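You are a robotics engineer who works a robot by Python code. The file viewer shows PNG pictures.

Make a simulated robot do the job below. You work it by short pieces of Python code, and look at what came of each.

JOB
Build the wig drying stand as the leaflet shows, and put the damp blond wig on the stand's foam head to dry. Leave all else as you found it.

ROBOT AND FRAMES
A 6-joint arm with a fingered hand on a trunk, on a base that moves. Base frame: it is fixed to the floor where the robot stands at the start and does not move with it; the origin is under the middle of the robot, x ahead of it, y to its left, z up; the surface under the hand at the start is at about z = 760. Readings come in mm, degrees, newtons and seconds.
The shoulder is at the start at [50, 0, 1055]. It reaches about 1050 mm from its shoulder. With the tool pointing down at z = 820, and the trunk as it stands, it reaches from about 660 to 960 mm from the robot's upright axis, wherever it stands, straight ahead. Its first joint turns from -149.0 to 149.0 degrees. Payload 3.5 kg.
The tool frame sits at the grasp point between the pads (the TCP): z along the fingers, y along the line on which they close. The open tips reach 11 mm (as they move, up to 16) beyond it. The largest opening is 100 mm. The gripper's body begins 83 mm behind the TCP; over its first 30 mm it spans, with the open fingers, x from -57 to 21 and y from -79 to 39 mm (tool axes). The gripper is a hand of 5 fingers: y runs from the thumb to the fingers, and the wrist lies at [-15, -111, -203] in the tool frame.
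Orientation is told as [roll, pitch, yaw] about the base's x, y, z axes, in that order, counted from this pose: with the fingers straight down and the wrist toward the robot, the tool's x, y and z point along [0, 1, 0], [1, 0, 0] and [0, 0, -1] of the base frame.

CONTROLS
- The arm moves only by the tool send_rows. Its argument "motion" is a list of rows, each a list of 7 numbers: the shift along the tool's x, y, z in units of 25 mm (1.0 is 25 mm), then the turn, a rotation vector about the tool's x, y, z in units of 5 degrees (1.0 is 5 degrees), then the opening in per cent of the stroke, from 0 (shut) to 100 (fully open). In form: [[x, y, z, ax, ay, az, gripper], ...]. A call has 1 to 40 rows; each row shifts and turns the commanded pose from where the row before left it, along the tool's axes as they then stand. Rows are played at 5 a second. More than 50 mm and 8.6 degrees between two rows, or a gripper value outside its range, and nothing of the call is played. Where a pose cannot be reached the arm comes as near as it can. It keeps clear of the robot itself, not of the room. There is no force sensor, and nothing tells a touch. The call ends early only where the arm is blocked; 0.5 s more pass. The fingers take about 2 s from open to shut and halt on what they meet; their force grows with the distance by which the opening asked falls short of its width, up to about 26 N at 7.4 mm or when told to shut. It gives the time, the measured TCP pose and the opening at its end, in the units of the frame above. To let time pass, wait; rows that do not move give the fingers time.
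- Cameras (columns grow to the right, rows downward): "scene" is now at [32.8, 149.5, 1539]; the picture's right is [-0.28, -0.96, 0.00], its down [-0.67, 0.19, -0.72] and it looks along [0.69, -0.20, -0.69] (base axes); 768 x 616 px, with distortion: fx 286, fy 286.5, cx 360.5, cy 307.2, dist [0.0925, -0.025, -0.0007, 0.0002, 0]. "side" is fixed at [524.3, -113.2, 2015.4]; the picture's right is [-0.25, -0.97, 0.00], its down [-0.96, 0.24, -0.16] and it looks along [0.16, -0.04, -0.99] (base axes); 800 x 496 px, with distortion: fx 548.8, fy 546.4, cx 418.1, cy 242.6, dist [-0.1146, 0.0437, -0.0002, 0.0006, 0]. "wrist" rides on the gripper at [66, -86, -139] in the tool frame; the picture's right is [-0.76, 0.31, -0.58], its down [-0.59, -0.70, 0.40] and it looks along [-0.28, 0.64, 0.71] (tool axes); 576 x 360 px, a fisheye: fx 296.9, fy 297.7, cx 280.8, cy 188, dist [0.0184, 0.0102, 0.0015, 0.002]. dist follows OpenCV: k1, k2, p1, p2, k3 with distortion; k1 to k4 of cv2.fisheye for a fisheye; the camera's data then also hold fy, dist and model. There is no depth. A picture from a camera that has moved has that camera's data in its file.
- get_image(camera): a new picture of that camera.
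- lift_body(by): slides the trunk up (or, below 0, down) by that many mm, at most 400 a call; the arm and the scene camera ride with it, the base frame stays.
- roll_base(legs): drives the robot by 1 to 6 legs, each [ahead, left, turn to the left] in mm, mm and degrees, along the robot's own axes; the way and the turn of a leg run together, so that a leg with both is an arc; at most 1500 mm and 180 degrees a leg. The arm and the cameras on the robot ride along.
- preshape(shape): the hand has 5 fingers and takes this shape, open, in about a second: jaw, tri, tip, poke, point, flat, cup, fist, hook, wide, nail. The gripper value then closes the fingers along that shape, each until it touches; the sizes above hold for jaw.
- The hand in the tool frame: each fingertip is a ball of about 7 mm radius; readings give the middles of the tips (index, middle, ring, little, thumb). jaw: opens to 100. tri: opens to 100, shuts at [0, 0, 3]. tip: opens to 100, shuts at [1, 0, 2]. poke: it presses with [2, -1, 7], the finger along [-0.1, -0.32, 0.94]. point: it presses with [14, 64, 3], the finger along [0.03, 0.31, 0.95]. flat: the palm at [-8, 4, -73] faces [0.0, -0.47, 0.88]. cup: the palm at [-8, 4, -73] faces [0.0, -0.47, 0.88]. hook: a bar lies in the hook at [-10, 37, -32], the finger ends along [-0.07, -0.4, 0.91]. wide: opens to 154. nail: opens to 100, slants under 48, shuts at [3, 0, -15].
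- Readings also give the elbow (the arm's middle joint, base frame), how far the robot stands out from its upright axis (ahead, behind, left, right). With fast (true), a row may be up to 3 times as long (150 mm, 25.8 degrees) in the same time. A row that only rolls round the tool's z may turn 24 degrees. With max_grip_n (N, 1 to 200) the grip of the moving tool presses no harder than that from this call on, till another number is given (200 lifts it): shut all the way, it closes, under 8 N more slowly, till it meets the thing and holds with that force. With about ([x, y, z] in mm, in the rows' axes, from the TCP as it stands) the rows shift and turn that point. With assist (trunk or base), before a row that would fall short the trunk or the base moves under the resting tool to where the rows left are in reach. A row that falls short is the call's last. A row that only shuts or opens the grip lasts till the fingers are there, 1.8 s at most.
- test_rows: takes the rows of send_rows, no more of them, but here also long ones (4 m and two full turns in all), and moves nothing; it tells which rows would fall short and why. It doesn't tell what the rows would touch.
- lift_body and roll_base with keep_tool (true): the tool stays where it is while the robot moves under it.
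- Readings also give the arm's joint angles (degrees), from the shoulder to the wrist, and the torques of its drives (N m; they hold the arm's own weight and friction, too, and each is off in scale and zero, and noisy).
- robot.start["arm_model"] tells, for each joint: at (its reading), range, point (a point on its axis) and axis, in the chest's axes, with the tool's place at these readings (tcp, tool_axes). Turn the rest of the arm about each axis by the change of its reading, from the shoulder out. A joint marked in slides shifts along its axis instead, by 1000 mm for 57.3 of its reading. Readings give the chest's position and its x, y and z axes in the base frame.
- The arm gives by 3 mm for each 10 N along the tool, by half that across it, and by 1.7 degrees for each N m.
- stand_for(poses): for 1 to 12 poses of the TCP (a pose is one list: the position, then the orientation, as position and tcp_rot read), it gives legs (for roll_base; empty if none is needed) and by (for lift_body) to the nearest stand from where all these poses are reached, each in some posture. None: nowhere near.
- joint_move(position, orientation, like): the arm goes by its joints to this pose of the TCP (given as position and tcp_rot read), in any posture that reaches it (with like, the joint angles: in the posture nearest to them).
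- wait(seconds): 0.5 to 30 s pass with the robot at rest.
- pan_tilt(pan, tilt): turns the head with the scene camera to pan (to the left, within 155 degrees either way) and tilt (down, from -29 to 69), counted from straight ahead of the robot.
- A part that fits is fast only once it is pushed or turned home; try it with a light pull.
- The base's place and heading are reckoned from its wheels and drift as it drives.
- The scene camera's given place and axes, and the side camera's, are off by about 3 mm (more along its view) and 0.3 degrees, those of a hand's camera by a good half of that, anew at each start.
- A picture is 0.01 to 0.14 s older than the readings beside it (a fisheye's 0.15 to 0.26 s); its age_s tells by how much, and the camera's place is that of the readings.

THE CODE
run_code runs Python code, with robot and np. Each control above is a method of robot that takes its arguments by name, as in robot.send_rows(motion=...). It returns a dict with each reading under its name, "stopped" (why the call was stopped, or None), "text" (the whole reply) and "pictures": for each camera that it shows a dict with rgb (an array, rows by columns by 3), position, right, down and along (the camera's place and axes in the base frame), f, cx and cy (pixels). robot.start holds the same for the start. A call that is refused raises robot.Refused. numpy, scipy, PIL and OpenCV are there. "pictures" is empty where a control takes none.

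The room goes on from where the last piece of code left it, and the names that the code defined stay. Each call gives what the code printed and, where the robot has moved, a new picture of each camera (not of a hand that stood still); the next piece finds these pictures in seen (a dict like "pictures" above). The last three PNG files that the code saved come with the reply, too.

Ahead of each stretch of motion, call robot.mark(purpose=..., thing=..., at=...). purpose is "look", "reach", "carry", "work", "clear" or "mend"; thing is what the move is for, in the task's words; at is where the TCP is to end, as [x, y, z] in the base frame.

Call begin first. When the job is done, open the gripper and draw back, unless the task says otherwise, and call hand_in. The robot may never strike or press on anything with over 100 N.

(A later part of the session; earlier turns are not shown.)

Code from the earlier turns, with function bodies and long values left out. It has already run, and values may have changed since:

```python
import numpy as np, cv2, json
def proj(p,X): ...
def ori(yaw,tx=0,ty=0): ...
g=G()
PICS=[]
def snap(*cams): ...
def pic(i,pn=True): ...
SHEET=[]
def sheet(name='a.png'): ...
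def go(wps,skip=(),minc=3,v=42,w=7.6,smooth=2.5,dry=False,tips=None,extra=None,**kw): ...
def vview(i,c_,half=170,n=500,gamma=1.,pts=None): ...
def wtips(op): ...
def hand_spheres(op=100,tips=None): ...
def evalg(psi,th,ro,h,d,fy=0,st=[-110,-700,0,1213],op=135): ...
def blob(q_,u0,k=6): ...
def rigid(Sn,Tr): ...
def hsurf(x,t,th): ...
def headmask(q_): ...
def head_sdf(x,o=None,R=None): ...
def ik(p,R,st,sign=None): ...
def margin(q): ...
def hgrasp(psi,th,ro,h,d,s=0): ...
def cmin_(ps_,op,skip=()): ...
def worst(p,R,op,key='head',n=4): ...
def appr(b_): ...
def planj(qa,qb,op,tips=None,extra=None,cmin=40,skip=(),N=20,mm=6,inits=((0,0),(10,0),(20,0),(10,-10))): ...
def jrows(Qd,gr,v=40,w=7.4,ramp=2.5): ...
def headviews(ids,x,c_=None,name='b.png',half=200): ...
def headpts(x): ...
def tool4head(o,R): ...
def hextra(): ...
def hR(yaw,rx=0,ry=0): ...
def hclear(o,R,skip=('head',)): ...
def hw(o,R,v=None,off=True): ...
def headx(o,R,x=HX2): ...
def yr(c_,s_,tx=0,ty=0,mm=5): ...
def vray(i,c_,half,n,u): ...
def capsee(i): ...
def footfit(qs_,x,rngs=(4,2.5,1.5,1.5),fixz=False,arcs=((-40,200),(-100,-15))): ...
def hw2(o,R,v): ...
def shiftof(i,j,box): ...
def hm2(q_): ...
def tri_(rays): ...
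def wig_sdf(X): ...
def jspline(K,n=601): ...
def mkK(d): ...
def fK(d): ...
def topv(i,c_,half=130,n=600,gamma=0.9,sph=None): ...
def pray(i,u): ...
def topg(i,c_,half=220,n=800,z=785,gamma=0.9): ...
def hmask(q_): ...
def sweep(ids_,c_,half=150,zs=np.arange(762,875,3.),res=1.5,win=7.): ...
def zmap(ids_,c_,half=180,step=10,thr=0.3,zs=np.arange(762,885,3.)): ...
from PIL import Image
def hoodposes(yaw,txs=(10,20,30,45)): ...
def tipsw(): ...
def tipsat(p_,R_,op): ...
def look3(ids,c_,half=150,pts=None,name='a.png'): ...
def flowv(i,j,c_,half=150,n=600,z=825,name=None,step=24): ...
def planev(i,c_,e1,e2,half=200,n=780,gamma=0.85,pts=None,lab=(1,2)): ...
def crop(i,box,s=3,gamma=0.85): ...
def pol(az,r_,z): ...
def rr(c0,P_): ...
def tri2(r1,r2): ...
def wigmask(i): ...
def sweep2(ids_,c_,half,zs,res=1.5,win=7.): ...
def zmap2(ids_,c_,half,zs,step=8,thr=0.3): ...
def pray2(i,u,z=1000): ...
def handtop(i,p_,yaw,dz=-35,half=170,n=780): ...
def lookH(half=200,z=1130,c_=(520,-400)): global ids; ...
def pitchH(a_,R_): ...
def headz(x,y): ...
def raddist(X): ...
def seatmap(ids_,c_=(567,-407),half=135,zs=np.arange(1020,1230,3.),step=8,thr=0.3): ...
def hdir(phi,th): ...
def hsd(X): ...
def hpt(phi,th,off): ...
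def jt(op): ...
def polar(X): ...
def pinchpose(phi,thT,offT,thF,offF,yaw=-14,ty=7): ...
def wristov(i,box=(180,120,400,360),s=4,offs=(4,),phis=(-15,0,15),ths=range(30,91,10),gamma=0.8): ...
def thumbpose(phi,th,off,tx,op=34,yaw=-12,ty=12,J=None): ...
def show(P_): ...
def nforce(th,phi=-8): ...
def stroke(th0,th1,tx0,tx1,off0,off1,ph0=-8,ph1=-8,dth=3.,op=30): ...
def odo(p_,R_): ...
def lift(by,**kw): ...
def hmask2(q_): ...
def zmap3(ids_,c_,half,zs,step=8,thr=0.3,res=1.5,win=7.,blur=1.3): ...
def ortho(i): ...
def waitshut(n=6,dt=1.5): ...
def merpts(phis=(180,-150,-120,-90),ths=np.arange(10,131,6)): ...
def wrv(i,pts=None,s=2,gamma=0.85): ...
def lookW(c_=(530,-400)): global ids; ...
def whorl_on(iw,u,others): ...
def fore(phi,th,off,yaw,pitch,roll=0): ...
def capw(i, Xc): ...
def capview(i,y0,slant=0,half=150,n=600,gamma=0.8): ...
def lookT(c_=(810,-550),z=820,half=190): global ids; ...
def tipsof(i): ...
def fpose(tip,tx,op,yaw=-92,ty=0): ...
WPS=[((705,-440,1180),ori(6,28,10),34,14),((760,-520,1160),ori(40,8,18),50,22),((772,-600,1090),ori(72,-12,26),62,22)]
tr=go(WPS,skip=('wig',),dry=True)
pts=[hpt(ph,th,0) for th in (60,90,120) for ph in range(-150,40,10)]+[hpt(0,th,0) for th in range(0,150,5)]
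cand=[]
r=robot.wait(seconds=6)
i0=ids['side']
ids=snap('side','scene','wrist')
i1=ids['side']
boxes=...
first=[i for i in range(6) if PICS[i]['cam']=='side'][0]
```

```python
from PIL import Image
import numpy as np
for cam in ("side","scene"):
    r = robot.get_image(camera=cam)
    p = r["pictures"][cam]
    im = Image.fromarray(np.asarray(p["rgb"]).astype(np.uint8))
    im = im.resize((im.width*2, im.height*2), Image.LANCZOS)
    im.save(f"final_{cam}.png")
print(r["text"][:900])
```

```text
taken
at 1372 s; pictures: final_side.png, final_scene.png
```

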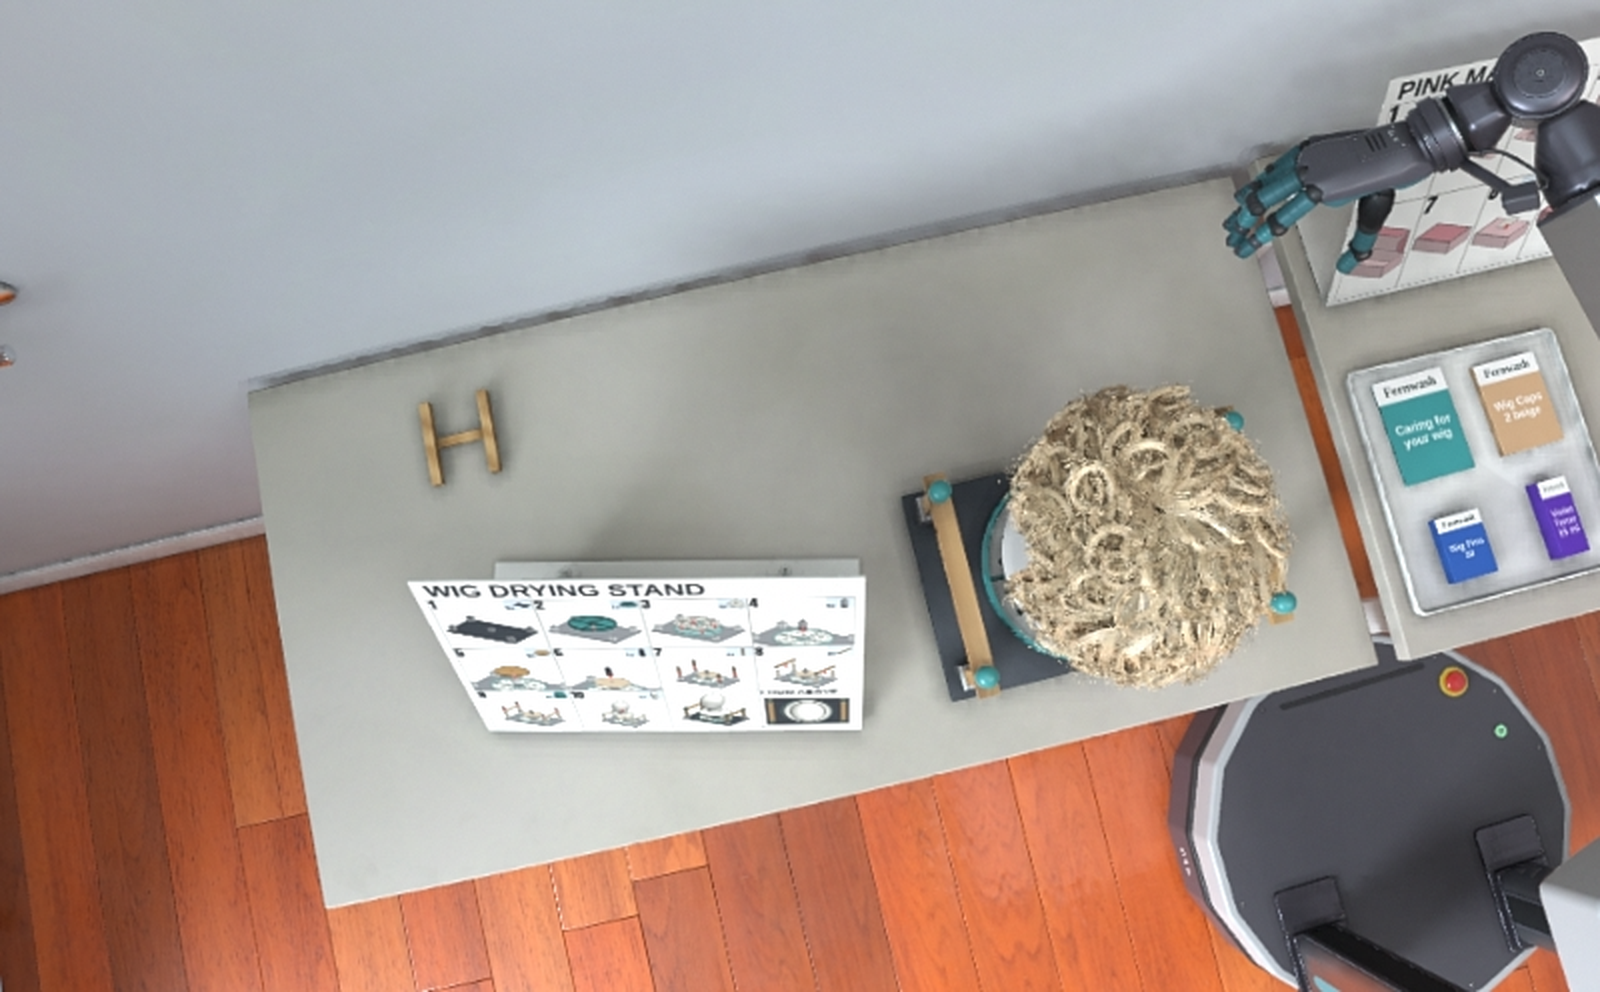

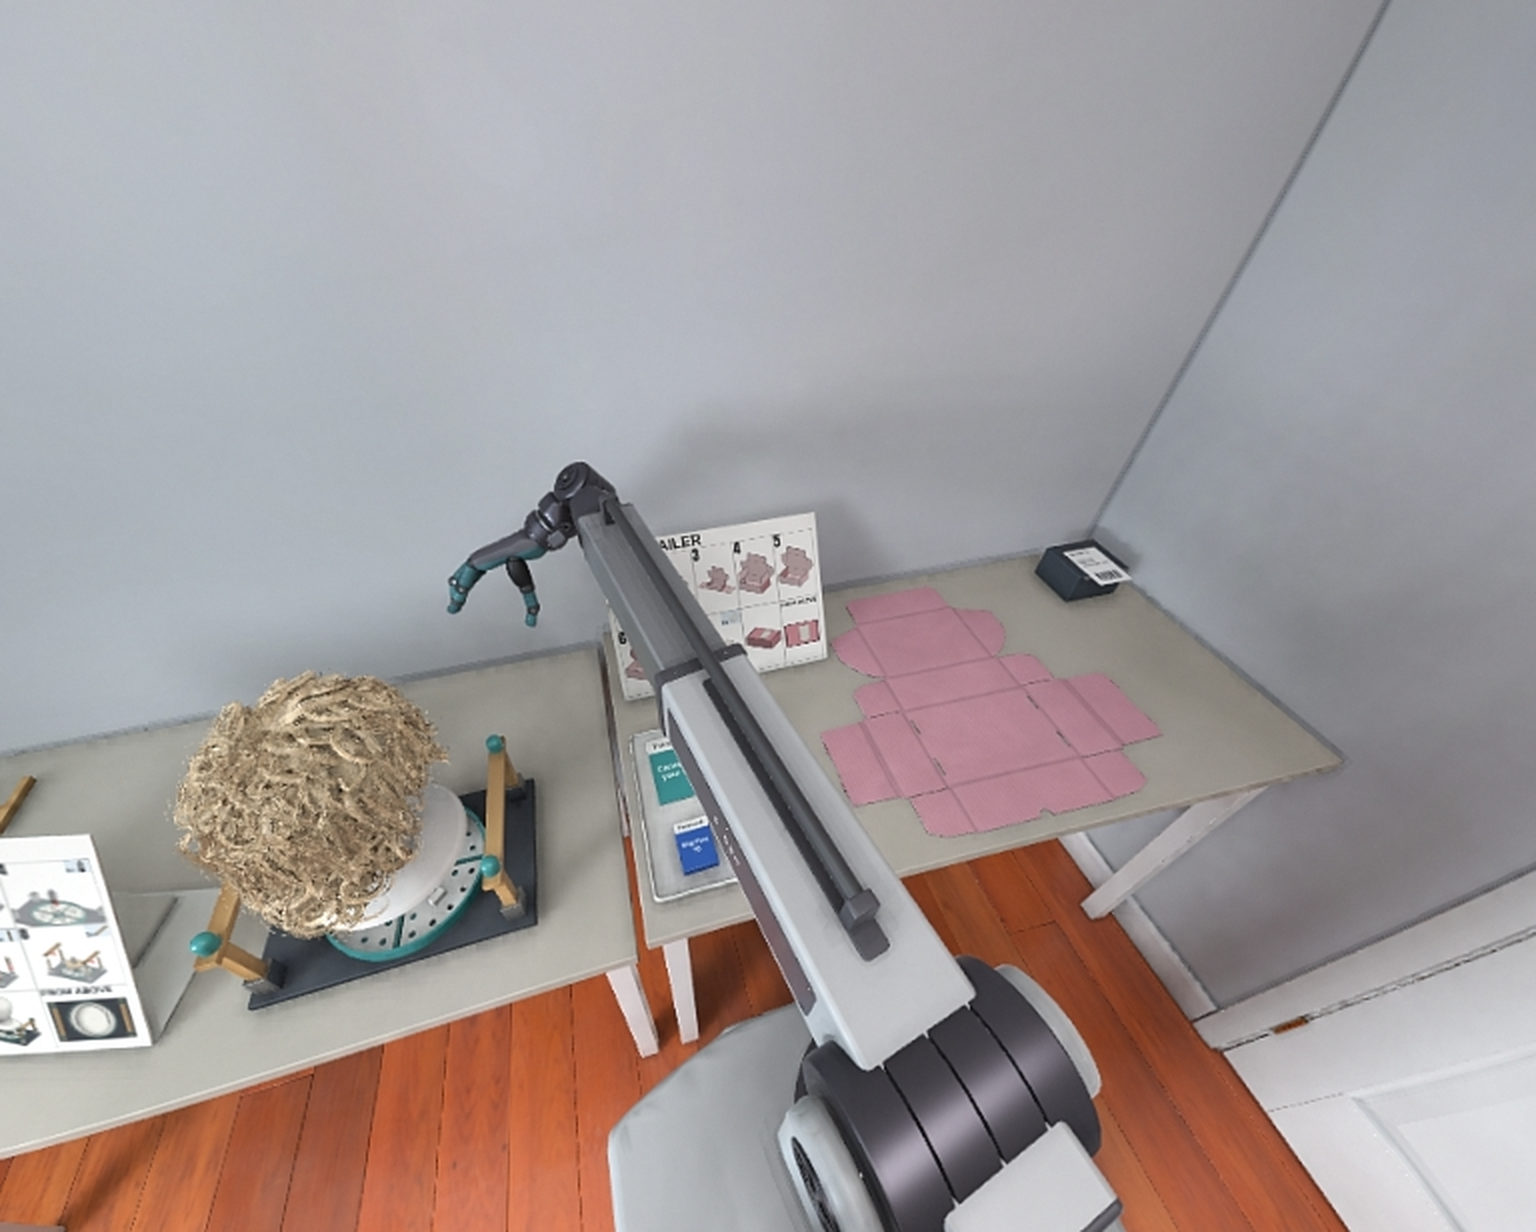

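Request:
hand_in()

```text
Handed in.
```

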